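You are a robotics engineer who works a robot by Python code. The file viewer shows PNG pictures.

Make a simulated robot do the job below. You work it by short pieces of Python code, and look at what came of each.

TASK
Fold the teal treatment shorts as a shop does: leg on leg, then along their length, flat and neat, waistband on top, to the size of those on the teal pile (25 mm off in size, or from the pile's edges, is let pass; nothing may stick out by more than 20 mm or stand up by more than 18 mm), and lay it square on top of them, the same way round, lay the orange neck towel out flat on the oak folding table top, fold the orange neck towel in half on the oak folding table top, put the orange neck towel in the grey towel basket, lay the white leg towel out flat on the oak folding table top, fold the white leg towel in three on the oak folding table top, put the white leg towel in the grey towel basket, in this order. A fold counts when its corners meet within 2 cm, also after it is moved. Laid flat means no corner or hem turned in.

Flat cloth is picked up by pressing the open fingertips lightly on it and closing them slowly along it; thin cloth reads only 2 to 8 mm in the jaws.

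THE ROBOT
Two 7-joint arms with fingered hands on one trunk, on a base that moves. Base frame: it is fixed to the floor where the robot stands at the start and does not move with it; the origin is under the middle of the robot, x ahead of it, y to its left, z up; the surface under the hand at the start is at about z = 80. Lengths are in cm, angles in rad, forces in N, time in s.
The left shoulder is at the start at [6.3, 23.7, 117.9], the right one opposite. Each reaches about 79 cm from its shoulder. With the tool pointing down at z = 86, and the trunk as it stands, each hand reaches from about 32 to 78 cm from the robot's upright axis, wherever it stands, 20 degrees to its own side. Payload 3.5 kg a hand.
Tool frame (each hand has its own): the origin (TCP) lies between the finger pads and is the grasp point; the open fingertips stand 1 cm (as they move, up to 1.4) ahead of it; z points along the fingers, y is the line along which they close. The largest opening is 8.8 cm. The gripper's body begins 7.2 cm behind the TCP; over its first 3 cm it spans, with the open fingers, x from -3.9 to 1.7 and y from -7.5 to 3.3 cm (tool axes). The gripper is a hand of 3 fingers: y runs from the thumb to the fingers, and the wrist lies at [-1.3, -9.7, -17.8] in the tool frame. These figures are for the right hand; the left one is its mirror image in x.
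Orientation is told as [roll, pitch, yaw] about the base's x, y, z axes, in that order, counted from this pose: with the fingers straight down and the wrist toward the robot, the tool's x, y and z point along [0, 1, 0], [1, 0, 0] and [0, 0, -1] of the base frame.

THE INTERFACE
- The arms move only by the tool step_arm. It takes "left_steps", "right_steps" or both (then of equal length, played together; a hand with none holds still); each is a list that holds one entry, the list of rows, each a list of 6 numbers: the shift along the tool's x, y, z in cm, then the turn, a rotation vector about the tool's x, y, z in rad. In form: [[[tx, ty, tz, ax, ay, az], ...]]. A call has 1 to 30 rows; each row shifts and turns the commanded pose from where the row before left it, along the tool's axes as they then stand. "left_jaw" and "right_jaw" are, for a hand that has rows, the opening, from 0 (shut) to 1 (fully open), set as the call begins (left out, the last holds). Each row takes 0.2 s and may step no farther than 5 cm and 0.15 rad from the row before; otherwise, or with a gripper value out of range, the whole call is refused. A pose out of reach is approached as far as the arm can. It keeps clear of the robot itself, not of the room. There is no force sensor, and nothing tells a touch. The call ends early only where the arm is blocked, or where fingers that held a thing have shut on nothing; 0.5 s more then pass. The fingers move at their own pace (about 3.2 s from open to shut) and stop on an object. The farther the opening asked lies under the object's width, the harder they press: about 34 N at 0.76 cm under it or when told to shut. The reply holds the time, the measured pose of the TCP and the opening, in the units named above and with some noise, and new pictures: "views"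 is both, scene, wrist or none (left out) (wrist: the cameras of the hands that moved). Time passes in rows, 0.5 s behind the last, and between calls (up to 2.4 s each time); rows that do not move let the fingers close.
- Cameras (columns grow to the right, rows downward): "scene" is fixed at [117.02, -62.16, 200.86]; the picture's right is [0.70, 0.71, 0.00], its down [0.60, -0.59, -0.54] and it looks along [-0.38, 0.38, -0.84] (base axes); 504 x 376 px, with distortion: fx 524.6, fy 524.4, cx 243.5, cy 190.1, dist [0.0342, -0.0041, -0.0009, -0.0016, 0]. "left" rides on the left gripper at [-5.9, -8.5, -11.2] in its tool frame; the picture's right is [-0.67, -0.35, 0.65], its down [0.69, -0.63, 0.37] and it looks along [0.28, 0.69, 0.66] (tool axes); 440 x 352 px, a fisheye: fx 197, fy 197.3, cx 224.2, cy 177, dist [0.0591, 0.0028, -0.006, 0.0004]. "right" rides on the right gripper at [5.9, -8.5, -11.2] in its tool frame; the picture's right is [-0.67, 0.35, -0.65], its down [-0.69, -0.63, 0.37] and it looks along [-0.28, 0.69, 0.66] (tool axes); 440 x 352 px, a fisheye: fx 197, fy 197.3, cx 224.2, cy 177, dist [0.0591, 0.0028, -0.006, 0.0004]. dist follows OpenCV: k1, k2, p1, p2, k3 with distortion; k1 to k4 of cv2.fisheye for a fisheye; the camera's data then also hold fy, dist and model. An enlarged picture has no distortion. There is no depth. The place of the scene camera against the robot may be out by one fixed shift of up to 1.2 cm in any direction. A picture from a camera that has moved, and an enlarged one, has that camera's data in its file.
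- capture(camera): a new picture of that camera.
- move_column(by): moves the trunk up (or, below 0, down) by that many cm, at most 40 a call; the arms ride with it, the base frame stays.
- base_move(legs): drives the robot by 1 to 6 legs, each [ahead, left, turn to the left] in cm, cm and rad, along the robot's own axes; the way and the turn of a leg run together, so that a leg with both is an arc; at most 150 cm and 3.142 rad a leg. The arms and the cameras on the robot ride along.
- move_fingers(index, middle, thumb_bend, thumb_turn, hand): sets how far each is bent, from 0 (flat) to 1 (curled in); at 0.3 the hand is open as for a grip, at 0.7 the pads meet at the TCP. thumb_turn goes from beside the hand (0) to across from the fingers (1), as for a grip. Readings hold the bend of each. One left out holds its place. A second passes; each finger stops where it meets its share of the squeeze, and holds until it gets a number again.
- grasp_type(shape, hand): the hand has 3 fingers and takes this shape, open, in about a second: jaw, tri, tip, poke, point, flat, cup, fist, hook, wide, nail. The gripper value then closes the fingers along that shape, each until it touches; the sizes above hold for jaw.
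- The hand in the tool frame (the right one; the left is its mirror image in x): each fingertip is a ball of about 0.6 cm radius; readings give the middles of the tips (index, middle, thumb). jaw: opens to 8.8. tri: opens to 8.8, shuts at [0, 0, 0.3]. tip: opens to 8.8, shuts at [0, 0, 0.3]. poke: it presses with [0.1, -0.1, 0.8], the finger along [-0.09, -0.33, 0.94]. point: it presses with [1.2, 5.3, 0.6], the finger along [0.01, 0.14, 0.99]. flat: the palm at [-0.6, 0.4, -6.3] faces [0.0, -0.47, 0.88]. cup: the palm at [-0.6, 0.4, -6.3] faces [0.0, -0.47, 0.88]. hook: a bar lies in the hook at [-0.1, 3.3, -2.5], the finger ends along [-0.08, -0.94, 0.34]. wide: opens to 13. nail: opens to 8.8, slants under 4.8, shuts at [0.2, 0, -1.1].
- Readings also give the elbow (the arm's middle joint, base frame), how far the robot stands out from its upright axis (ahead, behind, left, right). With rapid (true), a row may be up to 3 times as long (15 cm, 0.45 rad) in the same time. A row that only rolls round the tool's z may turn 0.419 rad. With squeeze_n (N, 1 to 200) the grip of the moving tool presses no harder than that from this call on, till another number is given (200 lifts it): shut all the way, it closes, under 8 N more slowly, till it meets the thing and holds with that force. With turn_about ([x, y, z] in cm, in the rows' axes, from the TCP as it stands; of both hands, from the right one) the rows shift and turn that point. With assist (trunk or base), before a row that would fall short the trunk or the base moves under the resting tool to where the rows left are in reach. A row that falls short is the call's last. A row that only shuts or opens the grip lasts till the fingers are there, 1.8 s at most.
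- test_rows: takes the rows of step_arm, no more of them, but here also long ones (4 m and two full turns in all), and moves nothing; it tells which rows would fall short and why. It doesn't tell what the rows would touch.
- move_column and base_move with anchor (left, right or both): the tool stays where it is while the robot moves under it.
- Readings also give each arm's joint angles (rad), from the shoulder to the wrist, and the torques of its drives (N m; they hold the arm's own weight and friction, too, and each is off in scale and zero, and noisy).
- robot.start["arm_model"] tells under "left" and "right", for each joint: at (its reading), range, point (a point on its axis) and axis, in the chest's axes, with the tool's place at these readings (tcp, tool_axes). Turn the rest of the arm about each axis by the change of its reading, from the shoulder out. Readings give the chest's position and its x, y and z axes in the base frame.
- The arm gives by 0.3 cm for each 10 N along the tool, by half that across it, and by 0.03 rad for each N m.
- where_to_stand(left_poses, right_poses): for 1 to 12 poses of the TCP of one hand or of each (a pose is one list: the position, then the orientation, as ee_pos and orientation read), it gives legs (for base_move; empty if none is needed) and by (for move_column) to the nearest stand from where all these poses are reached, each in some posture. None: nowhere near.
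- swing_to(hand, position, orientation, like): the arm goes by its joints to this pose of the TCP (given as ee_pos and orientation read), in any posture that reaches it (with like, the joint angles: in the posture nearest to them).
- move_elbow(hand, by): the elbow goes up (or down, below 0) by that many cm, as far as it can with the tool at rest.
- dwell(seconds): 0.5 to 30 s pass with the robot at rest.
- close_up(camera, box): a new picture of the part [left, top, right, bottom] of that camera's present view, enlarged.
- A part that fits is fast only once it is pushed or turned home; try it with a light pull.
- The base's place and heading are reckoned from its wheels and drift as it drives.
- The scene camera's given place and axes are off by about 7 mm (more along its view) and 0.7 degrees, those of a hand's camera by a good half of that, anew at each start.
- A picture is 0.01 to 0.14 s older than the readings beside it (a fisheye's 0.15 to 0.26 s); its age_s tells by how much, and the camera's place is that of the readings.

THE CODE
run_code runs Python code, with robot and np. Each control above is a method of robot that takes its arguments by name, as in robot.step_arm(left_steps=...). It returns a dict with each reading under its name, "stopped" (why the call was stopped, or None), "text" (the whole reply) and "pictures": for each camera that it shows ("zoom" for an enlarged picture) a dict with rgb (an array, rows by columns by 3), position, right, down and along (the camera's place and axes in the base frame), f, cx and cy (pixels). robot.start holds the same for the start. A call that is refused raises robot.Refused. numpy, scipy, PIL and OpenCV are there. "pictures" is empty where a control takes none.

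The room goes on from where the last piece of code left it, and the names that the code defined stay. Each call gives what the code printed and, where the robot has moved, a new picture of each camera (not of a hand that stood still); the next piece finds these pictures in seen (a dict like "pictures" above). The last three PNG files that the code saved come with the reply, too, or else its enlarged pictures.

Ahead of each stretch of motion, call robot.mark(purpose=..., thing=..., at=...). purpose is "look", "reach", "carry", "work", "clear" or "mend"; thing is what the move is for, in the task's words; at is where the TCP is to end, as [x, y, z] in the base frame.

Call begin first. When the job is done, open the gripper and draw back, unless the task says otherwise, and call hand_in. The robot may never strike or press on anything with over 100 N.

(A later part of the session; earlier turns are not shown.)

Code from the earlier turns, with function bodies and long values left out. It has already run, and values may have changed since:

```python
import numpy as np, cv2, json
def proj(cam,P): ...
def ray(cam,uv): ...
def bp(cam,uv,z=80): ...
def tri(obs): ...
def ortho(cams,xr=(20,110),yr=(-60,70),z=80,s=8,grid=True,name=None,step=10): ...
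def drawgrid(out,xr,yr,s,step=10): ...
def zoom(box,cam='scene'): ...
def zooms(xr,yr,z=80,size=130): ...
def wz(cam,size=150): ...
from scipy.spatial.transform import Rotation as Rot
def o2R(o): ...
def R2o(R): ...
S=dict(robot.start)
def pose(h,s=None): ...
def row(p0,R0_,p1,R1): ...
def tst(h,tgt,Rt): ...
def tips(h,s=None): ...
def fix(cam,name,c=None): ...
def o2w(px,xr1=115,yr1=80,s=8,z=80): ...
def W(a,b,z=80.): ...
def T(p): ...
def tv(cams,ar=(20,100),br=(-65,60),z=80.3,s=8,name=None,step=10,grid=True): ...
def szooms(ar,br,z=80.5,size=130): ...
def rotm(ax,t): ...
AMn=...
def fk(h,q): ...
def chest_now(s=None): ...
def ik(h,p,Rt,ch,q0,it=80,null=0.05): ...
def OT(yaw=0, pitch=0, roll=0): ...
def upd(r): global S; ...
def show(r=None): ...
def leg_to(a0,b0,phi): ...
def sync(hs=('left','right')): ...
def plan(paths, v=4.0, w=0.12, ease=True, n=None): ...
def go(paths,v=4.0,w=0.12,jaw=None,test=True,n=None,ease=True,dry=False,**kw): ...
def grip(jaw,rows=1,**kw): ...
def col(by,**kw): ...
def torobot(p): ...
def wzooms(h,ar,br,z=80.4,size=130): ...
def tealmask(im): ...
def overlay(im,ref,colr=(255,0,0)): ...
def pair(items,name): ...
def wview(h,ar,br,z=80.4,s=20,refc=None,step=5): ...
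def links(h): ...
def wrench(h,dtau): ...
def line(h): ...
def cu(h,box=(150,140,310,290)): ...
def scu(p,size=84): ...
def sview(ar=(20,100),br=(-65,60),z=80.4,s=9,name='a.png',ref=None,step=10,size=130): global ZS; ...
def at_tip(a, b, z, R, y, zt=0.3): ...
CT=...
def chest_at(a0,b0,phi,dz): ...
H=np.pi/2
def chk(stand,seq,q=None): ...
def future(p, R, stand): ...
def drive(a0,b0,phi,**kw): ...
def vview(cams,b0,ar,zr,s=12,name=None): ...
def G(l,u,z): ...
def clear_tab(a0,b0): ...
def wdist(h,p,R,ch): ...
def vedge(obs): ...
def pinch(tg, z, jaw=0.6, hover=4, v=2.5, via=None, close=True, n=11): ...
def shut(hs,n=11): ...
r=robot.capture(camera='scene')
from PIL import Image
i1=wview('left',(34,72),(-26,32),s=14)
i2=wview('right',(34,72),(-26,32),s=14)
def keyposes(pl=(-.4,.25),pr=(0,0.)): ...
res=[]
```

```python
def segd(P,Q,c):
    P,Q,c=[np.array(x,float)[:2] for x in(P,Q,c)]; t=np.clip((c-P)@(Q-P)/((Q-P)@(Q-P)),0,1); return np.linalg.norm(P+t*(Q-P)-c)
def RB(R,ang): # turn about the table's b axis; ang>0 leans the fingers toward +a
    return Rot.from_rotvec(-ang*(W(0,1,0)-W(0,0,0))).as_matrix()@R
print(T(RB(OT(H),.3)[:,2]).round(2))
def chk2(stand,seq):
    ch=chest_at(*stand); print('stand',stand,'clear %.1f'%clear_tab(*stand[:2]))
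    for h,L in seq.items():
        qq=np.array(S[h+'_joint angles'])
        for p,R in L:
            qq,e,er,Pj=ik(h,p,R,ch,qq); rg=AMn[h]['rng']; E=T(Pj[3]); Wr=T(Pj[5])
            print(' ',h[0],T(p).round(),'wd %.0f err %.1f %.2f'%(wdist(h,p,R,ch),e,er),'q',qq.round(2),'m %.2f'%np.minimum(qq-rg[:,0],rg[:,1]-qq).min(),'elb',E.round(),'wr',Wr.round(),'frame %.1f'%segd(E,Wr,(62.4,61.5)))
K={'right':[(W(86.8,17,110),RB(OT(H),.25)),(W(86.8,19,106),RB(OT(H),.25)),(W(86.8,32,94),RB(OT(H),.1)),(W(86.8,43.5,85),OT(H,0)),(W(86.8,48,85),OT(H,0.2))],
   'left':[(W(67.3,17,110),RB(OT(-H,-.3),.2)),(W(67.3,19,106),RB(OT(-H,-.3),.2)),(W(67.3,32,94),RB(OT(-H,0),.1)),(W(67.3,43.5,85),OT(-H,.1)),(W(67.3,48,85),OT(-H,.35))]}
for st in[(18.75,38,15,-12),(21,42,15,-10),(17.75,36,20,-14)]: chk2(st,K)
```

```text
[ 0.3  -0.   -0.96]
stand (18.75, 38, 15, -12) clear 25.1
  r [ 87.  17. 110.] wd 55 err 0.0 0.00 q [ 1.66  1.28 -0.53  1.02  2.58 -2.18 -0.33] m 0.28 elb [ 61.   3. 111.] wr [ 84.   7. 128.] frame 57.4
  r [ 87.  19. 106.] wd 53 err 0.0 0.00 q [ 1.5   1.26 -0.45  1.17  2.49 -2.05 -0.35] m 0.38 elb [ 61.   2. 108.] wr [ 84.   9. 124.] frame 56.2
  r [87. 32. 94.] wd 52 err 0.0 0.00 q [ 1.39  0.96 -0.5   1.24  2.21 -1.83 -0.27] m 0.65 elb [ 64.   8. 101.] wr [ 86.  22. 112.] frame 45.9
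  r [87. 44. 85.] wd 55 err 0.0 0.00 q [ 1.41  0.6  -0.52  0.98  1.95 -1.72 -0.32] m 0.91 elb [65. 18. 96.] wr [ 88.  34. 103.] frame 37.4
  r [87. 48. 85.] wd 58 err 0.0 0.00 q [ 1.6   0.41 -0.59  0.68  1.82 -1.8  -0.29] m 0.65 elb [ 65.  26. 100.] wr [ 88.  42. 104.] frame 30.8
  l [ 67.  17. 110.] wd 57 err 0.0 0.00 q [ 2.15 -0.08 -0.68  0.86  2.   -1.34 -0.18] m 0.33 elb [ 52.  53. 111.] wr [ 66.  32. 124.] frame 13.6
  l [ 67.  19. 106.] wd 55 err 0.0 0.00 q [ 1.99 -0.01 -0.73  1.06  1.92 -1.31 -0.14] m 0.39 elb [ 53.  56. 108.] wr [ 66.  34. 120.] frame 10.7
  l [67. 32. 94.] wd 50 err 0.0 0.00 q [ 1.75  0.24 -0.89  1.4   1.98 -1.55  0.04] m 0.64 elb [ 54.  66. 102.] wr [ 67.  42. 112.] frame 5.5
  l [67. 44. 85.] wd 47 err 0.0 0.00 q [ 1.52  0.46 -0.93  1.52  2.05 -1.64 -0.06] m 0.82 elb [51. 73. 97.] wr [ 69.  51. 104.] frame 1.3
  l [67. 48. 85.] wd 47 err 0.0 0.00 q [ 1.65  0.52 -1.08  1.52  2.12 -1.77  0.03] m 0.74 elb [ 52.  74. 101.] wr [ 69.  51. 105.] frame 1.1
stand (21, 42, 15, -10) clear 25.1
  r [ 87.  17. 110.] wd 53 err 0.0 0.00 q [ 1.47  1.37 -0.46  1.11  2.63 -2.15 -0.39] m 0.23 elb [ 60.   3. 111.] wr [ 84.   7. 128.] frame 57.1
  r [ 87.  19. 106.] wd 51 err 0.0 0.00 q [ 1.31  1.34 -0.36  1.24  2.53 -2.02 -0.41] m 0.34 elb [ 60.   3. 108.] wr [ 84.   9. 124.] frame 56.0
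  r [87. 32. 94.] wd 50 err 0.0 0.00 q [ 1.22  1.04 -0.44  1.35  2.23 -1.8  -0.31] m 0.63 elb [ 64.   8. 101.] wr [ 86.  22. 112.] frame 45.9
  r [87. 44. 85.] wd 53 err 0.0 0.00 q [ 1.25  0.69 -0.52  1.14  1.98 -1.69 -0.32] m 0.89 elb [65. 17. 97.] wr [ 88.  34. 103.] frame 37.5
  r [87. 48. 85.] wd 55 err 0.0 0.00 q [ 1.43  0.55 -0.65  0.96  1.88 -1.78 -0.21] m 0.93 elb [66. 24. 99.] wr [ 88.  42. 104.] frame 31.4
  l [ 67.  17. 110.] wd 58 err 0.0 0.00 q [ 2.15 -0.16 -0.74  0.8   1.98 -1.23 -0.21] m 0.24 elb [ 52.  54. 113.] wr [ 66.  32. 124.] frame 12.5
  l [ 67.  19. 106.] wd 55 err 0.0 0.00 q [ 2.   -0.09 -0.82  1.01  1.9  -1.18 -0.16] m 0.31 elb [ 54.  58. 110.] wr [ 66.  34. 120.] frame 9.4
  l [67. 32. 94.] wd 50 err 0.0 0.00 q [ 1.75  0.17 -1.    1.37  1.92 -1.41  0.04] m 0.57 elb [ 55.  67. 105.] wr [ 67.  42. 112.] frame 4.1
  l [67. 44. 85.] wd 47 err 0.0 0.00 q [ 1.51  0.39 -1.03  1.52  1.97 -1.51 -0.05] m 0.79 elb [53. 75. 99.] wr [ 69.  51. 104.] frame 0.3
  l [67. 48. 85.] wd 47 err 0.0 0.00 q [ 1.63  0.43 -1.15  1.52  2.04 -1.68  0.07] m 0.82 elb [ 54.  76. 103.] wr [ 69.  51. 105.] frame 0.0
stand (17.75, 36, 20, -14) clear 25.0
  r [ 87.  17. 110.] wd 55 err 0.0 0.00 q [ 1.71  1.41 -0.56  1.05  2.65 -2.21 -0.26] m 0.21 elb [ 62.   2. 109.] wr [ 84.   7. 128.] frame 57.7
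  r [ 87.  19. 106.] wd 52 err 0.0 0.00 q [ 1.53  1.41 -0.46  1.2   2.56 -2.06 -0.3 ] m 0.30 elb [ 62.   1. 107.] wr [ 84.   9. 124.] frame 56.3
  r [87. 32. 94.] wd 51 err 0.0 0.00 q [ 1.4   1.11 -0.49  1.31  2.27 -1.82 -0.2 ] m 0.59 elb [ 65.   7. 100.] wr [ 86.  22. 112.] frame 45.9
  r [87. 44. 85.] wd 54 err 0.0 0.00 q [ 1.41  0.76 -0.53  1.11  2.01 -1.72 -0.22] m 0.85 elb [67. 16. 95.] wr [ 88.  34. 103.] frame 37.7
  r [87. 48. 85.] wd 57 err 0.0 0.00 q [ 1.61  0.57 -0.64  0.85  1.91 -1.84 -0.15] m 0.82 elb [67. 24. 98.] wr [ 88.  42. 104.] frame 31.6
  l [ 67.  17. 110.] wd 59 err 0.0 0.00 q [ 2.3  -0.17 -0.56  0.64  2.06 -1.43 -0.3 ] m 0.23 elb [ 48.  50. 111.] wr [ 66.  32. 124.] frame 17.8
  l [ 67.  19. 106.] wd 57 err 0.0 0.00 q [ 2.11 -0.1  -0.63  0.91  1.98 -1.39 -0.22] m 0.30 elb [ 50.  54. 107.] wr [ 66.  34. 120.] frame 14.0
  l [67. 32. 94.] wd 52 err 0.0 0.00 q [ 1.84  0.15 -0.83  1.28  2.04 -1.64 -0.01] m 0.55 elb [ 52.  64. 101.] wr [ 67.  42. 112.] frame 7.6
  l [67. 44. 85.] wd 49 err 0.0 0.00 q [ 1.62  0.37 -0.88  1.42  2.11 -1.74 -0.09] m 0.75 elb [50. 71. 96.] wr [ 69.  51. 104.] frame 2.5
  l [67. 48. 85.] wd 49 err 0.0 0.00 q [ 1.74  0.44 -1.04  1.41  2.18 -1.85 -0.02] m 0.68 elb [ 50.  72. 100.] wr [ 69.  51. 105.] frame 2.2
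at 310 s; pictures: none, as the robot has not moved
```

```python
print(AMn['left']['rng'])
def swivel(h,p,R,ch,q0,ang):
    # posture with the elbow's height changed: follow the null space
    q,e,er,P=ik(h,p,R,ch,q0); out=[(q.copy(),P)]
    cp,cR=ch; rg=AMn[h]['rng']
    res=[]
    for sg in(1,-1):
        qq=q.copy(); last=None
        for k in range(40):
            pp,RR,Pj,A=fk(h,qq); J=np.vstack([np.cross(A,pp-Pj).T,20*A.T]); n=np.linalg.svd(J)[2][-1]
            if last is None: n=n*sg
            elif n@last<0: n=-n
            last=n; qq,e,er,P=ik(h,p,R,ch,qq+.12*n,it=6,null=0)
            m=np.minimum(qq-rg[:,0],rg[:,1]-qq).min()
            if m<.05 or e>.3: break
            res.append((sg*(k+1),qq.copy(),P,m))
    res.sort(key=lambda x:x[0]); return res
for st in[(18.75,38,15,-12),(16.5,34,25,-12),(15,31,30,-12)]:
    ch=chest_at(*st)
    for R_,nm in[(OT(-H,.1),'p.1'),(RB(OT(-H,.2),.35),'p.2 r.35')]:
        print(st,nm,'clear %.1f'%clear_tab(*st[:2]))
        for k,q,P,m in swivel('left',W(67.3,43.5,85),R_,ch,S['left_joint angles'],0)[::4]:
            E,Wr=T(P[3]),T(P[5]); print('   ',k,q.round(1),'m %.2f'%m,E.round(),Wr.round(),'%.1f'%segd(E,Wr,(62.4,61.5)))
```

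```text
[[-1.15192  2.96706]
 [-0.40143  2.56563]
 [-2.56563  2.56563]
 [ 0.03491  2.51327]
 [-2.86234  2.86234]
 [-2.86234  2.86234]
 [-3.00197  3.00197]]
(18.75, 38, 15, -12) p.1 clear 25.1
    -15 [ 1.2 -0.1 -0.2  1.5  1.9 -2.8  0.4] m 0.08 [47. 59. 86.] [ 69.  51. 104.] 7.3
    -11 [ 1.2  0.  -0.4  1.5  1.9 -2.4  0.2] m 0.44 [49. 64. 87.] [ 69.  51. 104.] 5.2
    -7 [ 1.3  0.2 -0.6  1.5  1.9 -2.1  0.1] m 0.63 [50. 69. 90.] [ 69.  51. 104.] 3.2
    -3 [ 1.5  0.4 -0.8  1.5  2.  -1.8 -0. ] m 0.80 [51. 72. 95.] [ 69.  51. 104.] 1.7
    2 [ 1.7  0.5 -1.2  1.5  2.1 -1.4 -0.2] m 0.72 [ 52.  75. 102.] [ 69.  51. 104.] 0.9
    6 [ 1.9  0.6 -1.4  1.5  2.3 -1.1 -0.3] m 0.57 [ 52.  75. 107.] [ 69.  51. 104.] 0.9
    10 [ 2.1  0.6 -1.7  1.5  2.5 -0.9 -0.5] m 0.36 [ 52.  73. 112.] [ 69.  51. 104.] 1.3
    14 [ 2.2  0.6 -1.9  1.5  2.8 -0.8 -0.8] m 0.09 [ 51.  71. 116.] [ 69.  51. 104.] 2.2
(18.75, 38, 15, -12) p.2 r.35 clear 25.1
    -24 [ 2.6  0.4 -2.3  1.8  2.8 -0.2 -1. ] m 0.10 [ 48.  64. 124.] [ 62.  49. 104.] 8.9
    -20 [ 2.5  0.5 -2.2  1.8  2.4 -0.2 -0.7] m 0.32 [ 48.  65. 124.] [ 62.  49. 104.] 8.4
    -16 [ 2.5  0.5 -2.2  1.8  2.1 -0.3 -0.4] m 0.41 [ 49.  67. 122.] [ 62.  49. 104.] 7.6
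    -12 [ 2.3  0.6 -2.   1.8  1.9 -0.5 -0.1] m 0.60 [ 50.  71. 119.] [ 62.  49. 104.] 6.3
    -8 [ 2.1  0.7 -1.7  1.8  1.7 -0.8 -0. ] m 0.69 [ 51.  74. 114.] [ 62.  49. 104.] 5.3
    -4 [ 1.9  0.7 -1.4  1.8  1.7 -1.1  0. ] m 0.69 [ 51.  76. 107.] [ 62.  49. 104.] 4.9
    1 [ 1.6  0.6 -1.1  1.8  1.6 -1.5  0.1] m 0.70 [51. 76. 99.] [ 62.  49. 104.] 5.1
    5 [ 1.4  0.4 -0.8  1.8  1.6 -1.8  0.1] m 0.71 [50. 73. 92.] [ 62.  49. 104.] 5.9
    9 [ 1.2  0.2 -0.6  1.8  1.6 -2.1  0.1] m 0.60 [48. 68. 87.] [ 62.  49. 104.] 7.6
    13 [ 1.1 -0.1 -0.4  1.8  1.5 -2.4  0.1] m 0.35 [46. 62. 83.] [ 62.  49. 104.] 9.9
    17 [ 1.  -0.3 -0.2  1.8  1.4 -2.7 -0. ] m 0.07 [43. 54. 83.] [ 62.  49. 104.] 11.8
(16.5, 34, 25, -12) p.1 clear 25.1
    -11 [ 2.1  0.4 -1.7  1.2  2.8 -1.1 -0.8] m 0.09 [ 46.  67. 111.] [ 69.  51. 104.] 4.7
    -7 [ 1.9  0.4 -1.5  1.2  2.5 -1.3 -0.6] m 0.36 [ 46.  69. 107.] [ 69.  51. 104.] 4.2
    -3 [ 1.8  0.3 -1.2  1.2  2.3 -1.5 -0.4] m 0.58 [ 46.  69. 102.] [ 69.  51. 104.] 4.2
    2 [ 1.6  0.2 -0.8  1.2  2.1 -1.8 -0.3] m 0.59 [45. 67. 97.] [ 69.  51. 104.] 5.0
    6 [ 1.5  0.  -0.5  1.1  1.9 -2.1 -0.2] m 0.44 [45. 64. 93.] [ 69.  51. 104.] 6.2
    10 [ 1.4 -0.1 -0.2  1.1  1.8 -2.4 -0.1] m 0.26 [44. 59. 91.] [ 69.  51. 104.] 7.7
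    14 [ 1.4 -0.3  0.1  1.1  1.6 -2.7 -0. ] m 0.07 [43. 55. 91.] [ 69.  51. 104.] 9.3
(16.5, 34, 25, -12) p.2 r.35 clear 25.1
    -14 [ 1.2 -0.3 -0.2  1.5  1.3 -2.4 -0.3] m 0.09 [40. 55. 86.] [ 62.  49. 104.] 11.8
    -10 [ 1.2 -0.1 -0.4  1.5  1.5 -2.2 -0.2] m 0.34 [42. 62. 87.] [ 62.  49. 104.] 10.6
    -6 [ 1.4  0.2 -0.7  1.5  1.6 -1.9 -0.2] m 0.55 [43. 67. 91.] [ 62.  49. 104.] 9.1
    -2 [ 1.5  0.3 -0.9  1.5  1.7 -1.5 -0.2] m 0.72 [44. 71. 96.] [ 62.  49. 104.] 8.1
    3 [ 1.8  0.5 -1.3  1.5  1.8 -1.2 -0.3] m 0.85 [ 45.  72. 104.] [ 62.  49. 104.] 7.6
    7 [ 2.   0.5 -1.6  1.5  1.9 -0.9 -0.4] m 0.88 [ 45.  72. 110.] [ 62.  49. 104.] 7.8
    11 [ 2.2  0.5 -1.8  1.5  2.2 -0.6 -0.5] m 0.71 [ 44.  69. 115.] [ 62.  49. 104.] 8.4
    15 [ 2.3  0.4 -2.   1.5  2.4 -0.5 -0.8] m 0.42 [ 44.  66. 118.] [ 62.  49. 104.] 9.1
    19 [ 2.4  0.3 -2.1  1.5  2.8 -0.4 -1.1] m 0.08 [ 43.  64. 120.] [ 62.  49. 104.] 9.8
(15, 31, 30, -12) p.1 clear 25.0
    -10 [ 2.   0.2 -1.6  0.9  2.8 -1.3 -0.8] m 0.06 [ 43.  63. 108.] [ 69.  51. 104.] 6.6
    -6 [ 1.9  0.2 -1.3  0.9  2.5 -1.5 -0.7] m 0.34 [ 43.  64. 105.] [ 69.  51. 104.] 6.4
    -2 [ 1.8  0.1 -1.   0.9  2.3 -1.7 -0.5] m 0.54 [ 43.  64. 101.] [ 69.  51. 104.] 6.5
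    3 [ 1.6  0.  -0.7  0.9  2.  -1.9 -0.4] m 0.41 [42. 61. 97.] [ 69.  51. 104.] 7.3
    7 [ 1.6 -0.1 -0.3  0.9  1.8 -2.2 -0.4] m 0.27 [42. 58. 95.] [ 69.  51. 104.] 8.2
    11 [ 1.5 -0.3 -0.   0.9  1.5 -2.4 -0.3] m 0.12 [42. 55. 94.] [ 69.  51. 104.] 9.3
(15, 31, 30, -12) p.2 r.35 clear 25.0
    -13 [ 1.3 -0.3 -0.1  1.3  1.2 -2.3 -0.5] m 0.07 [38. 54. 88.] [ 62.  49. 104.] 11.9
    -9 [ 1.3 -0.1 -0.4  1.3  1.5 -2.1 -0.4] m 0.30 [39. 60. 89.] [ 62.  49. 104.] 11.2
    -5 [ 1.4  0.1 -0.7  1.4  1.6 -1.8 -0.4] m 0.50 [40. 65. 93.] [ 62.  49. 104.] 10.2
    -1 [ 1.6  0.3 -1.   1.4  1.7 -1.5 -0.4] m 0.65 [41. 68. 98.] [ 62.  49. 104.] 9.4
    4 [ 1.8  0.4 -1.3  1.4  1.9 -1.1 -0.5] m 0.77 [ 41.  69. 105.] [ 62.  49. 104.] 9.1
    8 [ 2.   0.4 -1.6  1.4  2.1 -0.9 -0.6] m 0.73 [ 41.  68. 110.] [ 62.  49. 104.] 9.3
    12 [ 2.2  0.4 -1.8  1.4  2.4 -0.7 -0.8] m 0.46 [ 41.  66. 114.] [ 62.  49. 104.] 9.8
    16 [ 2.3  0.3 -2.   1.4  2.7 -0.6 -1.1] m 0.14 [ 41.  63. 117.] [ 62.  49. 104.] 10.3
at 310 s; pictures: none, as the robot has not moved
```

```python
K={'right':[(W(86.8,18,109.5),RB(OT(H),.3)),(W(86.8,19,106),RB(OT(H),.3)),(W(86.8,32,94),RB(OT(H),.25)),(W(86.8,43.5,85),RB(OT(H,0.1),.25)),(W(86.8,48,85),RB(OT(H,0.1),.25))],
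   'left':[(W(67.3,18,109.5),RB(OT(-H,-.5),.45)),(W(67.3,19,106),RB(OT(-H,-.45),.45)),(W(67.3,32,94),RB(OT(-H,-.1),.4)),(W(67.3,43.5,85),RB(OT(-H,.1),.35)),(W(67.3,47.5,85),RB(OT(-H,.35),.35))]}
for st in[(15,31,30,-12),(16,33,27,-13),(16.5,34,25,-12),(17.75,36,28,-12)]: chk2(st,K)
```

```text
stand (15, 31, 30, -12) clear 25.0
  r [ 87.  18. 110.] wd 52 err 0.0 0.00 q [ 1.37  1.53 -0.34  1.18  2.51 -2.03 -0.33] m 0.35 elb [ 61.  -0. 110.] wr [ 83.   8. 127.] frame 57.0
  r [ 87.  19. 106.] wd 51 err 0.0 0.00 q [ 1.18  1.5  -0.21  1.27  2.44 -1.94 -0.35] m 0.43 elb [ 61.  -1. 107.] wr [ 83.   9. 123.] frame 56.0
  r [87. 32. 94.] wd 48 err 0.0 0.00 q [ 1.12  1.2  -0.31  1.42  2.05 -1.66 -0.28] m 0.81 elb [ 64.   5. 100.] wr [ 84.  22. 112.] frame 44.6
  r [87. 44. 85.] wd 51 err 0.0 0.00 q [ 1.25  0.88 -0.52  1.27  1.7  -1.54 -0.22] m 1.17 elb [66. 14. 96.] wr [ 83.  36. 103.] frame 33.3
  r [87. 48. 85.] wd 53 err 0.0 0.00 q [ 1.34  0.76 -0.56  1.14  1.63 -1.52 -0.22] m 1.10 elb [66. 19. 97.] wr [ 83.  40. 103.] frame 30.0
  l [ 67.  18. 110.] wd 58 err 0.0 0.00 q [ 2.07 -0.22 -0.55  0.75  2.08 -1.22 -0.8 ] m 0.18 elb [ 43.  51. 108.] wr [ 64.  35. 120.] frame 20.1
  l [ 67.  19. 106.] wd 57 err 0.0 0.00 q [ 1.99 -0.18 -0.65  0.87  2.03 -1.18 -0.75] m 0.22 elb [ 43.  53. 106.] wr [ 63.  35. 117.] frame 19.0
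  l [67. 32. 94.] wd 52 err 0.0 0.00 q [ 1.75  0.11 -0.89  1.26  1.87 -1.31 -0.48] m 0.51 elb [ 43.  63. 101.] wr [ 62.  43. 110.] frame 13.0
  l [67. 44. 85.] wd 50 err 0.0 0.00 q [ 1.58  0.29 -0.97  1.36  1.81 -1.41 -0.51] m 0.69 elb [40. 69. 97.] wr [ 62.  51. 103.] frame 8.1
  l [67. 47. 85.] wd 50 err 0.0 0.00 q [ 1.67  0.33 -1.07  1.39  1.76 -1.53 -0.34] m 0.73 elb [ 40.  70. 100.] wr [ 62.  51. 104.] frame 8.7
stand (16, 33, 27, -13) clear 25.1
  r [ 87.  18. 110.] wd 53 err 0.0 0.00 q [ 1.46  1.52 -0.39  1.17  2.55 -2.07 -0.31] m 0.31 elb [ 62.   1. 109.] wr [ 83.   8. 127.] frame 56.9
  r [ 87.  19. 106.] wd 51 err 0.0 0.00 q [ 1.28  1.5  -0.27  1.27  2.48 -1.97 -0.34] m 0.38 elb [ 61.  -0. 107.] wr [ 83.   9. 123.] frame 56.0
  r [87. 32. 94.] wd 48 err 0.0 0.00 q [ 1.18  1.21 -0.35  1.46  2.1  -1.67 -0.27] m 0.77 elb [64.  5. 99.] wr [ 84.  22. 112.] frame 44.6
  r [87. 44. 85.] wd 50 err 0.0 0.00 q [ 1.29  0.89 -0.56  1.33  1.74 -1.55 -0.18] m 1.13 elb [66. 14. 96.] wr [ 83.  36. 103.] frame 33.3
  r [87. 48. 85.] wd 52 err 0.0 0.00 q [ 1.38  0.78 -0.6   1.22  1.68 -1.54 -0.18] m 1.18 elb [67. 18. 96.] wr [ 83.  40. 103.] frame 30.0
  l [ 67.  18. 110.] wd 57 err 0.0 0.00 q [ 2.07 -0.16 -0.6   0.88  2.02 -1.16 -0.67] m 0.24 elb [ 46.  54. 107.] wr [ 64.  35. 120.] frame 17.5
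  l [ 67.  19. 106.] wd 56 err 0.0 0.00 q [ 2.   -0.12 -0.7   0.99  1.97 -1.13 -0.62] m 0.28 elb [ 46.  55. 105.] wr [ 63.  35. 117.] frame 16.4
  l [67. 32. 94.] wd 50 err 0.0 0.00 q [ 1.78  0.18 -0.92  1.38  1.84 -1.28 -0.35] m 0.58 elb [ 46.  65. 101.] wr [ 62.  43. 110.] frame 11.2
  l [67. 44. 85.] wd 47 err 0.0 0.00 q [ 1.61  0.37 -1.    1.51  1.8  -1.38 -0.37] m 0.77 elb [43. 72. 97.] wr [ 62.  51. 103.] frame 7.2
  l [67. 47. 85.] wd 47 err 0.0 0.00 q [ 1.72  0.41 -1.11  1.53  1.77 -1.52 -0.2 ] m 0.81 elb [ 43.  72. 100.] wr [ 62.  51. 104.] frame 7.7
stand (16.5, 34, 25, -12) clear 25.1
  r [ 87.  18. 110.] wd 53 err 0.0 0.00 q [ 1.44  1.47 -0.39  1.18  2.53 -2.05 -0.34] m 0.34 elb [ 61.   1. 110.] wr [ 83.   8. 127.] frame 56.9
  r [ 87.  19. 106.] wd 51 err 0.0 0.00 q [ 1.27  1.45 -0.28  1.28  2.45 -1.96 -0.36] m 0.41 elb [ 61.  -0. 107.] wr [ 83.   9. 123.] frame 56.0
  r [87. 32. 94.] wd 48 err 0.0 0.00 q [ 1.18  1.16 -0.36  1.44  2.07 -1.66 -0.29] m 0.79 elb [ 64.   5. 100.] wr [ 84.  22. 112.] frame 44.6
  r [87. 44. 85.] wd 51 err 0.0 0.00 q [ 1.28  0.84 -0.57  1.3   1.71 -1.54 -0.22] m 1.15 elb [66. 14. 96.] wr [ 83.  36. 103.] frame 33.3
  r [87. 48. 85.] wd 52 err 0.0 0.00 q [ 1.36  0.73 -0.61  1.19  1.65 -1.52 -0.21] m 1.13 elb [66. 18. 96.] wr [ 83.  40. 103.] frame 30.0
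  l [ 67.  18. 110.] wd 56 err 0.0 0.00 q [ 2.01 -0.12 -0.65  0.96  1.98 -1.12 -0.63] m 0.28 elb [ 47.  55. 107.] wr [ 64.  35. 120.] frame 16.2
  l [ 67.  19. 106.] wd 55 err 0.0 0.00 q [ 1.95 -0.09 -0.74  1.05  1.93 -1.08 -0.59] m 0.32 elb [ 47.  56. 106.] wr [ 63.  35. 117.] frame 15.2
  l [67. 32. 94.] wd 49 err 0.0 0.00 q [ 1.75  0.21 -0.96  1.43  1.8  -1.24 -0.32] m 0.61 elb [ 47.  66. 102.] wr [ 62.  43. 110.] frame 10.5
  l [67. 44. 85.] wd 47 err 0.0 0.00 q [ 1.58  0.41 -1.04  1.55  1.76 -1.33 -0.34] m 0.81 elb [44. 73. 98.] wr [ 62.  51. 103.] frame 6.8
  l [67. 47. 85.] wd 46 err 0.0 0.00 q [ 1.69  0.44 -1.14  1.57  1.74 -1.48 -0.17] m 0.85 elb [ 44.  73. 101.] wr [ 62.  51. 104.] frame 7.3
stand (17.75, 36, 28, -12) clear 25.0
  r [ 87.  18. 110.] wd 51 err 0.0 0.00 q [ 1.2   1.62 -0.22  1.24  2.62 -2.03 -0.36] m 0.24 elb [ 61.   1. 110.] wr [ 83.   8. 127.] frame 56.9
  r [ 87.  19. 106.] wd 50 err 0.0 0.00 q [ 0.99  1.57 -0.04  1.34  2.53 -1.95 -0.38] m 0.33 elb [ 61.   0. 107.] wr [ 83.   9. 123.] frame 56.0
  r [87. 32. 94.] wd 46 err 0.0 0.00 q [ 0.98  1.27 -0.2   1.56  2.12 -1.66 -0.28] m 0.74 elb [ 64.   5. 100.] wr [ 84.  22. 112.] frame 44.6
  r [87. 44. 85.] wd 47 err 0.0 0.00 q [ 1.14  0.98 -0.49  1.48  1.74 -1.55 -0.16] m 1.04 elb [67. 14. 95.] wr [ 83.  36. 103.] frame 33.3
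  r [87. 48. 85.] wd 49 err 0.0 0.00 q [ 1.24  0.88 -0.56  1.39  1.69 -1.54 -0.13] m 1.12 elb [68. 17. 96.] wr [ 83.  40. 103.] frame 30.0
  l [ 67.  18. 110.] wd 57 err 0.0 0.00 q [ 2.09 -0.22 -0.66  0.86  2.02 -1.08 -0.68] m 0.18 elb [ 46.  55. 109.] wr [ 64.  35. 120.] frame 16.5
  l [ 67.  19. 106.] wd 56 err 0.0 0.00 q [ 2.03 -0.17 -0.77  0.97  1.98 -1.03 -0.64] m 0.23 elb [ 47.  57. 107.] wr [ 63.  35. 117.] frame 15.3
  l [67. 32. 94.] wd 50 err 0.0 0.00 q [ 1.82  0.13 -1.02  1.38  1.81 -1.17 -0.32] m 0.53 elb [ 47.  67. 103.] wr [ 62.  43. 110.] frame 10.2
  l [67. 44. 85.] wd 47 err 0.0 0.00 q [ 1.65  0.33 -1.11  1.52  1.76 -1.27 -0.32] m 0.73 elb [44. 74. 99.] wr [ 62.  51. 103.] frame 6.5
  l [67. 47. 85.] wd 47 err 0.0 0.00 q [ 1.75  0.36 -1.2   1.54  1.74 -1.44 -0.15] m 0.76 elb [ 45.  74. 102.] wr [ 62.  51. 104.] frame 7.1
at 310 s; pictures: none, as the robot has not moved
```

```python
print([k for k in S.keys()])
for k in S:
    if 'stand' in k or 'out' in k or 'column' in k or 'trunk' in k: print(k,S[k])
print(S.get('text'))
c=zoom([30,0,220,230])
Image.fromarray(c['rgb']).save('z.png'); print(c['rgb'].shape)
```

```text
['stopped', 'text', 't', 'left_ee_pos', 'left_orientation', 'left_grip_width', 'left_shape', 'left_bend', 'left_fingertips', 'left_joint angles', 'left_joint torques', 'left_elbow', 'right_ee_pos', 'right_orientation', 'right_grip_width', 'right_shape', 'right_bend', 'right_fingertips', 'right_joint angles', 'right_joint torques', 'right_elbow', 'trunk travel left (down, up)', 'robot x, y, heading', 'stands out', 'chest position', 'chest axes', 'pictures', 'arm_model', "left joints allow a turn about the tool's z of", "right joints allow a turn about the tool's z of", 'stopped in leg 1']
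trunk travel left (down, up) [-14.8, 30.6]
stands out [66.0, 26.0, 40.0, 46.0]
left joints allow a turn about the tool's z of [1.047, -2.793]
right joints allow a turn about the tool's z of [2.967, -0.873]
t: 310.2
left_ee_pos: [36.78, 22.49, 91.77]
left_orientation: [0.0, -0.003, -1.232]
left_grip_width: 1.37
left_shape: jaw
left_bend: [0.65, 0.64, 0.64, 1.0]
left_fingertips: [[-0.47, 1.21, 0.28], [0.94, 1.33, 0.3], [0.04, -1.32, 0.33]]
left_joint angles: [1.546, 0.754, -1.0, 1.909, 2.159, -1.393, -0.01]
left_joint torques: [12.42, 3.4, 6.08, 0.56, 0.07, 0.17, 0.1]
left_elbow: [13.6, 51.0, 104.0]
right_ee_pos: [60.4, 24.51, 91.76]
right_orientation: [0.0, 0.002, 1.908]
right_grip_width: 1.44
right_shape: jaw
right_bend: [0.64, 0.64, 0.64, 1.0]
right_fingertips: [[0.47, 1.25, 0.27], [-0.93, 1.23, 0.32], [-0.12, -1.3, 0.26]]
right_joint angles: [1.398, 0.855, -0.703, 1.297, 2.155, -1.635, -0.175]
right_joint torques: [15.83, 5.95, 5.74, 1.4, 0.13, 0.25, 0.01]
right_elbow: [52.4, -9.3, 102.1]
left joints allow a turn about the tool's z of: [1.047, -2.793]
right joints allow a turn about the tool's z of: [2.967, -0.873]
trunk travel left (down, up): [-14.8, 30.6]
robot x, y, heading: [0.52, 1.12, 0.603]
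stands out: [66.0, 26.0, 40.0, 46.0]
chest position: [4.65, 3.88, 106.47]
chest axes: [[0.7987, 0.5476, -0.2495], [-0.5654, 0.8248, 0.0004], [0.206, 0.1408, 0.9684]]
(376, 504, 3)
at 310 s; pictures: z.png
```

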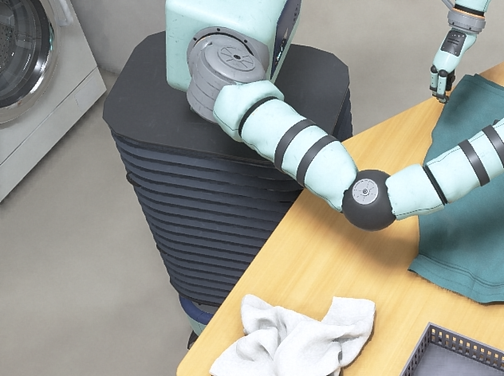

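```python
pts=[(113,132),(103,112),(108,88),(145,38),(163,32),(333,50),(348,62),(350,88),(292,165),(250,164)]
x,y,hd=S['robot x, y, heading']
for z in(74,78,82,86,90):
    out=[]
    for uv in pts:
        p=bp(c,uv,z)[:2]-[x,y]; out.append((round(p[0]*np.cos(hd)+p[1]*np.sin(hd)),round(-p[0]*np.sin(hd)+p[1]*np.cos(hd))))
    print(z,out)
c2=zoom([120,20,220,130]); Image.fromarray(c2['rgb']).resize((1008,752)).save('z.png')
```

```text
74 [(-25, -8), (-30, -3), (-31, 4), (-29, 21), (-26, 23), (12, 24), (16, 21), (19, 14), (12, -9), (4, -11)]
78 [(-23, -11), (-27, -6), (-28, 0), (-26, 16), (-23, 19), (14, 20), (18, 17), (20, 9), (14, -13), (6, -14)]
82 [(-20, -15), (-24, -10), (-26, -4), (-24, 12), (-21, 14), (15, 15), (19, 13), (21, 5), (15, -16), (8, -18)]
86 [(-17, -18), (-21, -14), (-23, -7), (-21, 7), (-18, 10), (17, 11), (20, 8), (23, 1), (17, -20), (10, -21)]
90 [(-15, -22), (-18, -17), (-20, -11), (-18, 3), (-15, 5), (18, 6), (22, 4), (24, -3), (18, -23), (11, -24)]
at 310 s; pictures: z.png
```

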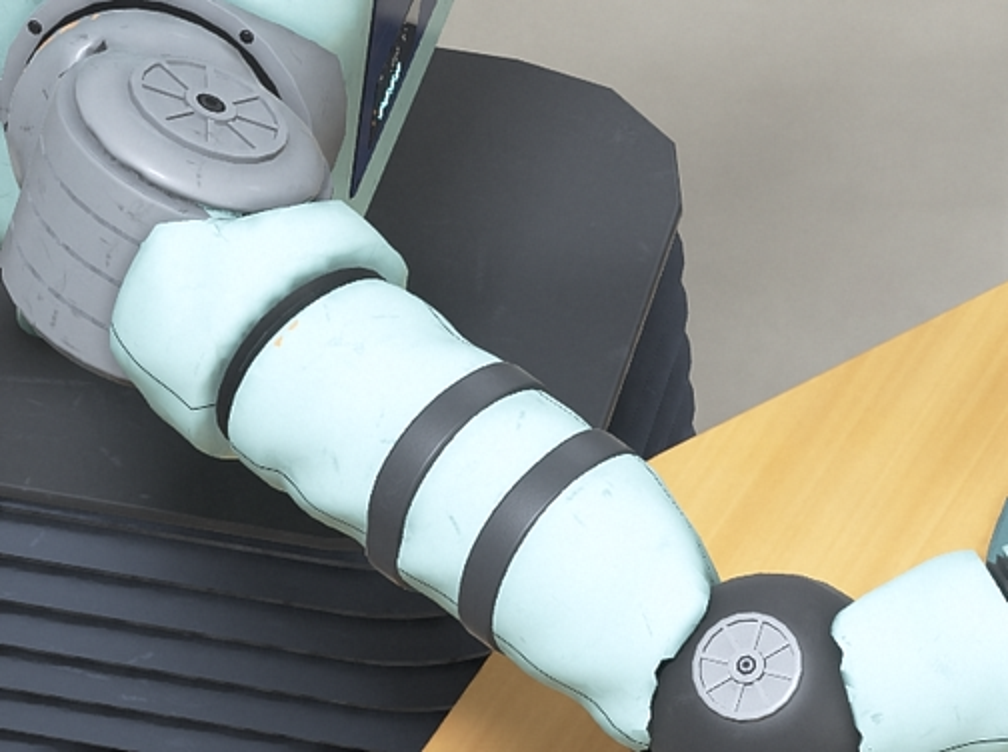

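```python
sync()
robot.mark(purpose='reach',thing='teal treatment shorts',at=W(63.8,4.2,81).tolist())
pinch({'right':(63.8,4.2,OT(H)),'left':(45.2,4.2,OT(-H))},80.92,jaw=.75,hover=4,v=2.0,close=False)
print(S['left_grip_width'],S['right_grip_width'])
```

```text
r z 81.27 dz 0.35 a 63.75 b 4.18 tq [11.52, 4.25, 2.95, 1.11, 0.02, -0.17, -0.01] tipz [81.06 81.03 80.99]
l z 81.24 dz 0.32 a 45.10 b 4.20 tq [10.14, 2.33, 2.8, 0.84, -0.25, -0.79, 0.02] tipz [80.97 80.96 80.89]
6.76 6.54
at 313 s; pictures: scene, right, left
```

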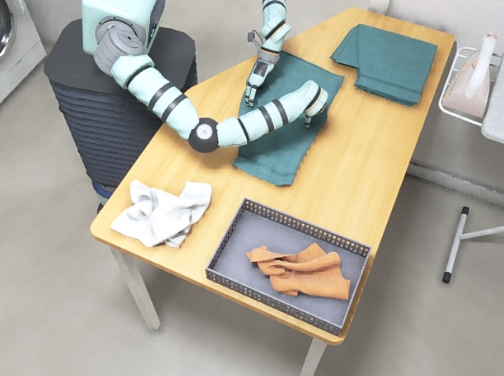

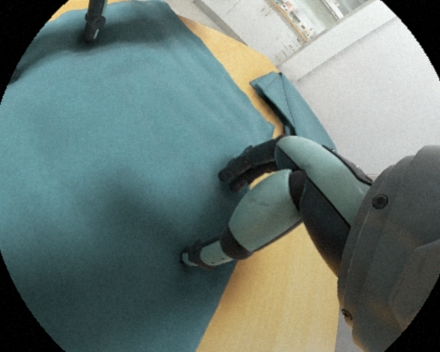

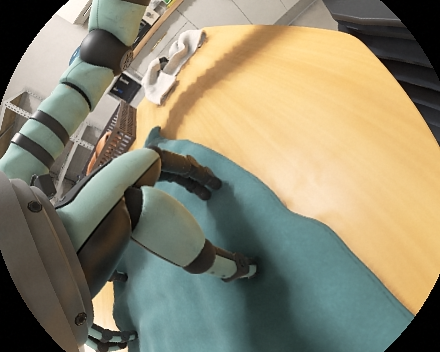

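```python
shut(['left','right'],13)
i1=sview((34,72),(-26,32),s=14,name=None,step=5)
pair([i1],'a.png')
pair([cu('left',(140,110,340,310)),cu('right',(130,110,330,310))],'b.png')
```

```text
l z 81.27 dz 0.31 a 45.11 b 4.27 tq [10.01, 2.56, 2.57, 1.5, -0.03, -0.52, 0.12] tipz [80.97 81.   81.1 ] 0.0 [[-0.45, 0.03, 0.3], [0.86, 0.1, 0.27], [0.14, -1.49, 0.16]]
r z 81.46 dz 0.50 a 63.63 b 4.36 tq [9.48, 7.4, 2.4, -0.6, -0.76, -0.58, -0.12] tipz [81.13 81.2  81.2 ] 0.0 [[0.5, 0.04, 0.33], [-0.83, -0.01, 0.26], [-0.11, -1.38, 0.26]]
at 320 s; pictures: scene, right, left, a.png, b.png
```

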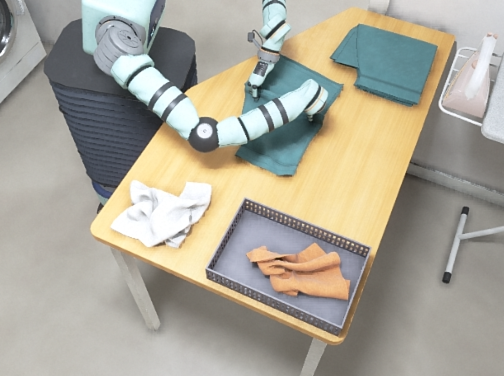

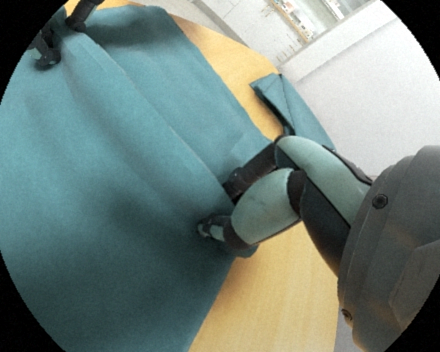

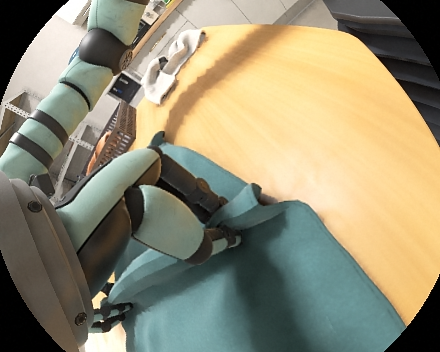

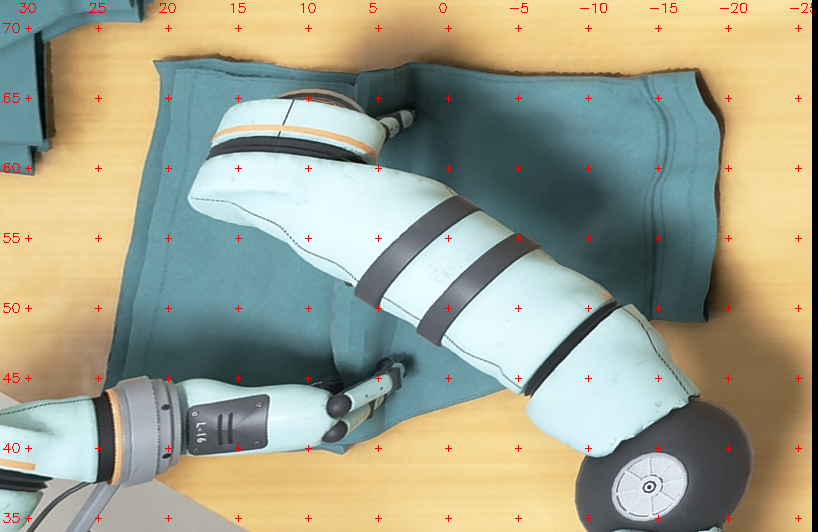

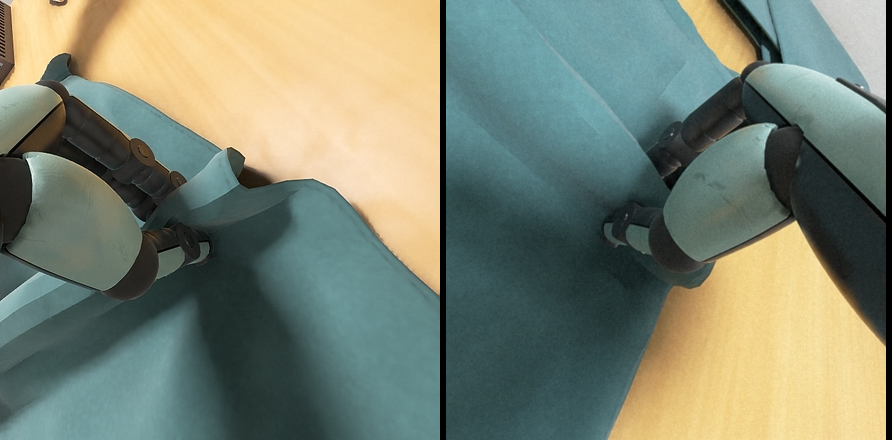

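```python
def pc(a,b,z,R): return at_tip(a,b,z,R,-.7)
robot.mark(purpose='work',thing='teal treatment shorts',at=W(70.5,-2.5,110).tolist())
go({'right':[pc(63.8,3.8,85,OT(H)),pc(65.6,2.2,98,RB(OT(H-.04),.1)),pc(70.4,-3,110,RB(OT(H-.12),.2))],
    'left':[pc(45.1,4.6,85,OT(-H)),pc(46.9,3.0,98,RB(OT(-H-.04,-.1),.1)),pc(51.8,-.7,110,RB(OT(-H-.12,-.25),.25))]},v=2.2)
show(); print(S['left_fingertips'],S['right_fingertips'])
c=zoom([200,0,360,170]); Image.fromarray(c['rgb']).resize((1008,752)).save('z.png')
```

```text
left T [ 51.51  -1.29 110.46] rpy [ 0.251 -0.213 -1.749] w 0.0 q [1.9, 0.42, -0.78, 1.29, 2.34, -1.51, -0.3] elb [ 35.  32. 112.]
right T [ 70.3   -2.35 110.37] rpy [-0.203 -0.023  1.455] w 0.0 q [1.76, 0.96, -0.67, 1.06, 2.24, -1.86, -0.12] elb [ 46. -26. 113.]
t 324.5 base [0.9 0.9] 15.1 chest [4.72, 3.84, 106.47] pitch 0.253 travel [-14.8, 30.6] stopped None
[[-0.45, 0.03, 0.3], [0.86, -0.03, 0.32], [0.02, -1.45, 0.21]] [[0.63, 0.0, 0.32], [-0.97, -0.06, 0.39], [-0.11, -1.38, 0.26]]
at 325 s; pictures: scene, right, left, z.png
```

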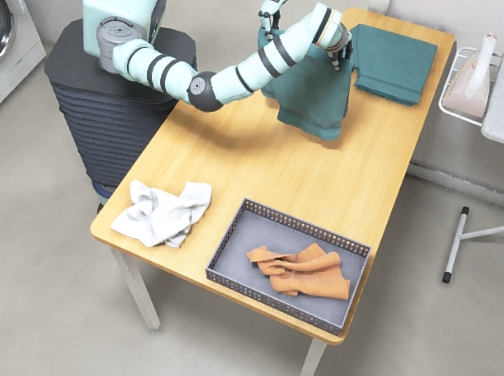

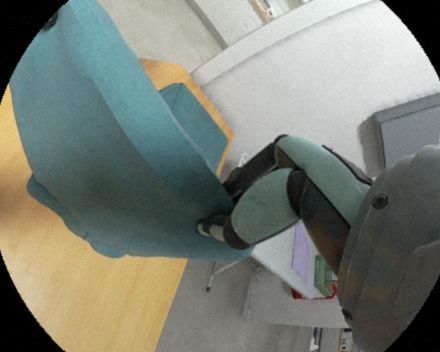

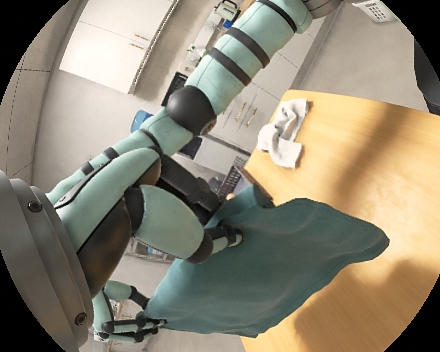

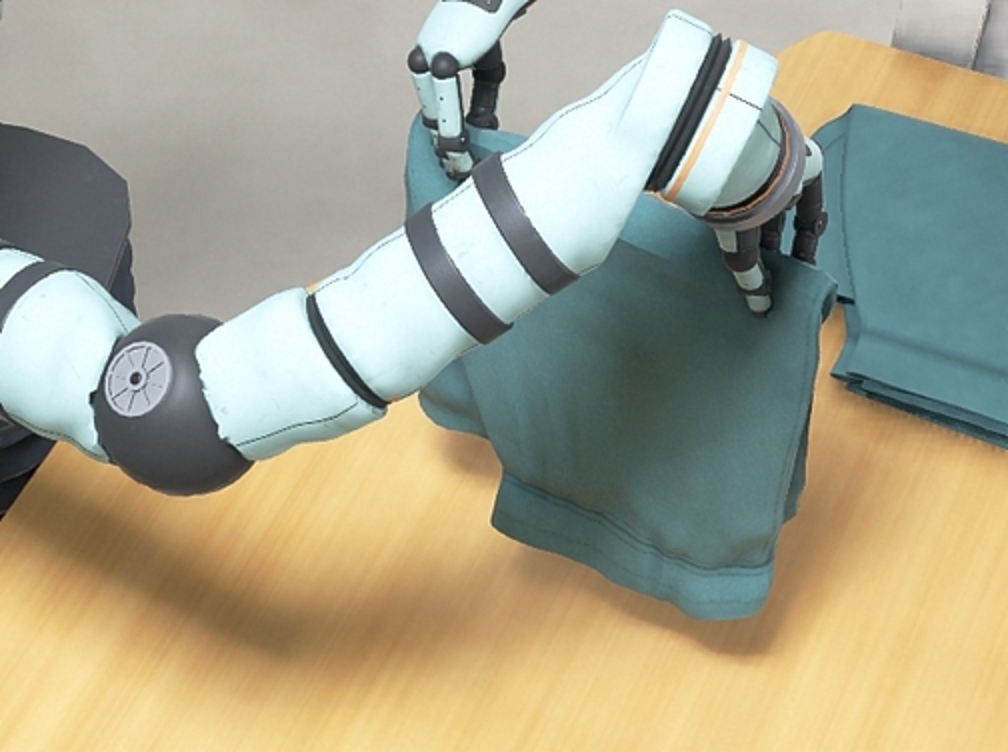

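```python
def laypath(af=86.3,an=67.4):
    return {'right':[pc(af,18.5,109.5,RB(OT(H),.25)),pc(af,19.5,105.5,RB(OT(H),.25)),pc(af,32,94,RB(OT(H),.2)),pc(af,43.5,85,RB(OT(H,0.1),.15))],
   'left':[pc(an,18.5,109.5,RB(OT(-H,-.5),.4)),pc(an,19.5,105.5,RB(OT(-H,-.45),.4)),pc(an,32,94,RB(OT(-H,-.1),.38)),pc(an,43.5,85,RB(OT(-H,.15),.35))]}
for st in[(14.5,31,30),(15,31,27),(15.5,32,27),(14,29.5,27)]:
    L=laypath(); P={h:[future(p,R,st) for p,R in L[h]] for h in L}
    print(st); go(P,v=4,dry=True)
```

```text
(14.5, 31, 30)
TEST 19 left hand would fall short: row 5, 6, 7, 8 (row 5: the arm would meet the robot's body; short by 1.1 cm and 0.017 rad; another posture of the arm reaches the last pose; with assist the robot looks for a place from which the rows are in reach)
left fingertips at the last pose, as now bent (base frame): [[51.8, 17.1, 84.8], [53.2, 17.2, 85.1], [52.1, 18.6, 85.2]]
right fingertips at the last pose, as now bent (base frame): [[70.6, 19.9, 84.9], [72.0, 19.9, 85.1], [71.2, 18.5, 85.2]]
(15, 31, 27)
TEST 18 left hand would fall short: row 6 (row 6: the arm would meet the robot's body; short by 2.0 cm and 0.052 rad; another posture of the arm reaches the last pose; with assist the robot looks for a place from which the rows are in reach)
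left fingertips at the last pose, as now bent (base frame): [[50.4, 19.7, 84.8], [51.8, 19.8, 85.2], [50.6, 21.2, 85.2]]
right fingertips at the last pose, as now bent (base frame): [[69.0, 23.5, 84.9], [70.3, 23.6, 85.1], [69.6, 22.1, 85.2]]
(15.5, 32, 27)
TEST 18 left hand would fall short: row 5, 6, 7 (row 5: the arm would meet the robot's body; short by 0.5 cm and 0.0 rad; another posture of the arm reaches the last pose; with assist the robot looks for a place from which the rows are in reach)
left fingertips at the last pose, as now bent (base frame): [[50.1, 18.6, 84.8], [51.4, 18.8, 85.2], [50.2, 20.1, 85.2]]
right fingertips at the last pose, as now bent (base frame): [[68.6, 22.4, 84.9], [70.0, 22.5, 85.1], [69.3, 21.0, 85.2]]
(14, 29.5, 27)
TEST 18 left hand would fall short: row 6 (row 6: the arm would meet the robot's body; short by 1.8 cm and 0.052 rad; another posture of the arm reaches the last pose; with assist the robot looks for a place from which the rows are in reach)
left fingertips at the last pose, as now bent (base frame): [[51.2, 21.3, 84.8], [52.5, 21.5, 85.2], [51.4, 22.8, 85.2]]
right fingertips at the last pose, as now bent (base frame): [[69.7, 25.1, 84.9], [71.1, 25.2, 85.1], [70.4, 23.7, 85.2]]
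at 326 s; pictures: scene
```

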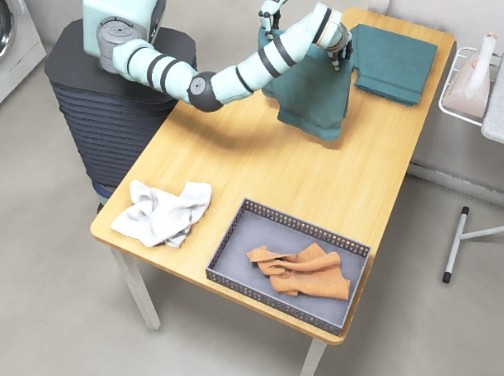

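```python
def laypath(af=86.3,an=67.4,b0=18.5,lp=-.55,lr=.35,rr=.25,er=.35,ep=.15):
    return {'right':[pc(af,b0,109.5,RB(OT(H),rr)),pc(af,b0+1,105.5,RB(OT(H),rr)),pc(af,32,94,RB(OT(H),rr)),pc(af,43.5,85,RB(OT(H,0.0),rr))],
   'left':[pc(an,b0,109.5,RB(OT(-H,lp),lr)),pc(an,b0+1,105.5,RB(OT(-H,lp),lr)),pc(an,32,94,RB(OT(-H,-.1),(lr+er)/2)),pc(an,43.5,85,RB(OT(-H,ep),er))]}
def trypath(st,L):
    P={h:[future(p,R,st) for p,R in L[h]] for h in L}; pl=plan(P,4,.12,True,None)
    t=robot.test_rows(**{h+'_steps':[pl[h][0][:30]] for h in pl})['text']
    ch=chest_at(*st,-10); q,e,er,Pj=ik('left',*L['left'][-1],ch,S['left_joint angles'])
    wd={h:np.round([wdist(h,p,R,ch) for p,R in L[h]]) for h in L}
    return [l[:110] for l in t.split('\n') if 'short' in l],'frame %.1f'%segd(T(Pj[3]),T(Pj[5]),(62.4,61.5)),wd
for b0 in(25,28,31,34):
    a0=0
    while clear_tab(a0+.25,b0)>=25.2: a0+=.25
    for phi in(18,22,26):
        print((a0,b0,phi),trypath((a0,b0,phi),laypath()))
```

```text
(11.25, 25, 18) (['right hand would fall short: row 13, 14, 15 (row 13: the arm is stretched; short by 1.0 cm and 0.0 rad; the la'], 'frame 9.9', {'right': array([59., 58., 58., 62.]), 'left': array([55., 54., 50., 49.])})
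(11.25, 25, 22) (['right hand would fall short: row 15 (row 15: the arm is stretched; short by 1.1 cm and 0.0 rad; the last pose '], 'frame 10.2', {'right': array([58., 56., 56., 61.]), 'left': array([57., 56., 52., 50.])})
(11.25, 25, 26) ([], 'frame 10.6', {'right': array([57., 55., 55., 59.]), 'left': array([59., 58., 54., 52.])})
(13.0, 28, 18) ([], 'frame 9.1', {'right': array([57., 56., 55., 59.]), 'left': array([55., 54., 49., 47.])})
(13.0, 28, 22) ([], 'frame 9.5', {'right': array([56., 55., 54., 58.]), 'left': array([56., 55., 51., 49.])})
(13.0, 28, 26) ([], 'frame 9.9', {'right': array([55., 54., 52., 56.]), 'left': array([58., 57., 53., 51.])})
(14.5, 31, 18) ([], 'frame 8.2', {'right': array([56., 55., 53., 57.]), 'left': array([54., 53., 48., 46.])})
(14.5, 31, 22) ([], 'frame 8.7', {'right': array([55., 53., 52., 55.]), 'left': array([56., 55., 50., 48.])})
(14.5, 31, 26) (["left hand would fall short: row 6 (row 6: the arm would meet the robot's body; short by 1.7 cm and 0.052 rad; "], 'frame 9.1', {'right': array([54., 52., 50., 53.]), 'left': array([58., 57., 52., 50.])})
(16.25, 34, 18) ([], 'frame 7.2', {'right': array([55., 53., 51., 54.]), 'left': array([54., 53., 48., 45.])})
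(16.25, 34, 22) ([], 'frame 7.7', {'right': array([53., 52., 50., 52.]), 'left': array([56., 55., 49., 47.])})
(16.25, 34, 26) (["left hand would fall short: row 6, 7 (row 6: the arm would meet the robot's body; short by 2.4 cm and 0.052 ra"], 'frame 8.2', {'right': array([52., 51., 48., 51.]), 'left': array([57., 56., 51., 48.])})
at 326 s; pictures: scene
```

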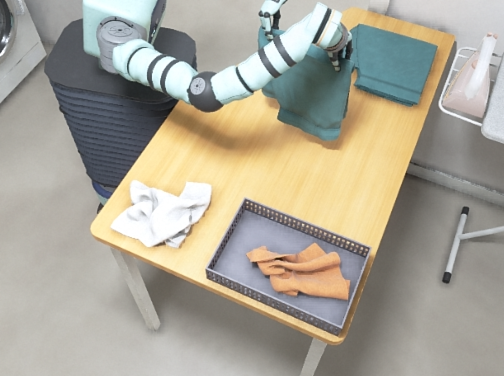

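```python
robot.mark(purpose='carry',thing='teal treatment shorts',at=W(86.3,19,109.5).tolist())
drive(3.2,12,16,anchor='both'); show()
if not S['stopped']:
    drive(13.9,30,21); show()
print(S['left_fingertips'],S['right_fingertips'])
c=zoom([260,0,440,135]); Image.fromarray(c['rgb']).resize((1008,752)).save('z.png')
```

```text
left T [ 51.43  -1.54 110.42] rpy [ 0.257 -0.215 -1.753] w 0.0 q [2.03, 0.16, -0.83, 1.13, 2.2, -1.38, -0.27] elb [ 37.  35. 114.]
right T [ 70.22  -2.62 110.31] rpy [-0.199 -0.026  1.453] w 0.0 q [1.58, 1.26, -0.56, 1.24, 2.44, -1.94, -0.16] elb [ 45. -23. 112.]
t 329.5 base [ 3.1 11.8] 15.7 chest [3.23, 14.77, 106.47] pitch 0.252 travel [-14.8, 30.7] stopped None
left T [ 62.67  21.27 110.4 ] rpy [ 0.256 -0.215 -1.658] w 0.0 q [2.03, 0.16, -0.83, 1.13, 2.2, -1.38, -0.27] elb [ 45.  56. 114.]
right T [ 81.47  21.96 110.32] rpy [-0.199 -0.026  1.549] w 0.0 q [1.58, 1.26, -0.56, 1.25, 2.44, -1.94, -0.15] elb [ 59.  -1. 112.]
t 331.7 base [13.5 30. ] 21.3 chest [6.56, 35.7, 106.47] pitch 0.252 travel [-14.8, 30.7] stopped None
[[-0.49, 0.07, 0.28], [0.86, -0.03, 0.32], [0.02, -1.45, 0.21]] [[0.42, -0.12, 0.33], [-0.97, -0.06, 0.39], [-0.11, -1.38, 0.26]]
at 332 s; pictures: scene, right, left, z.png
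```

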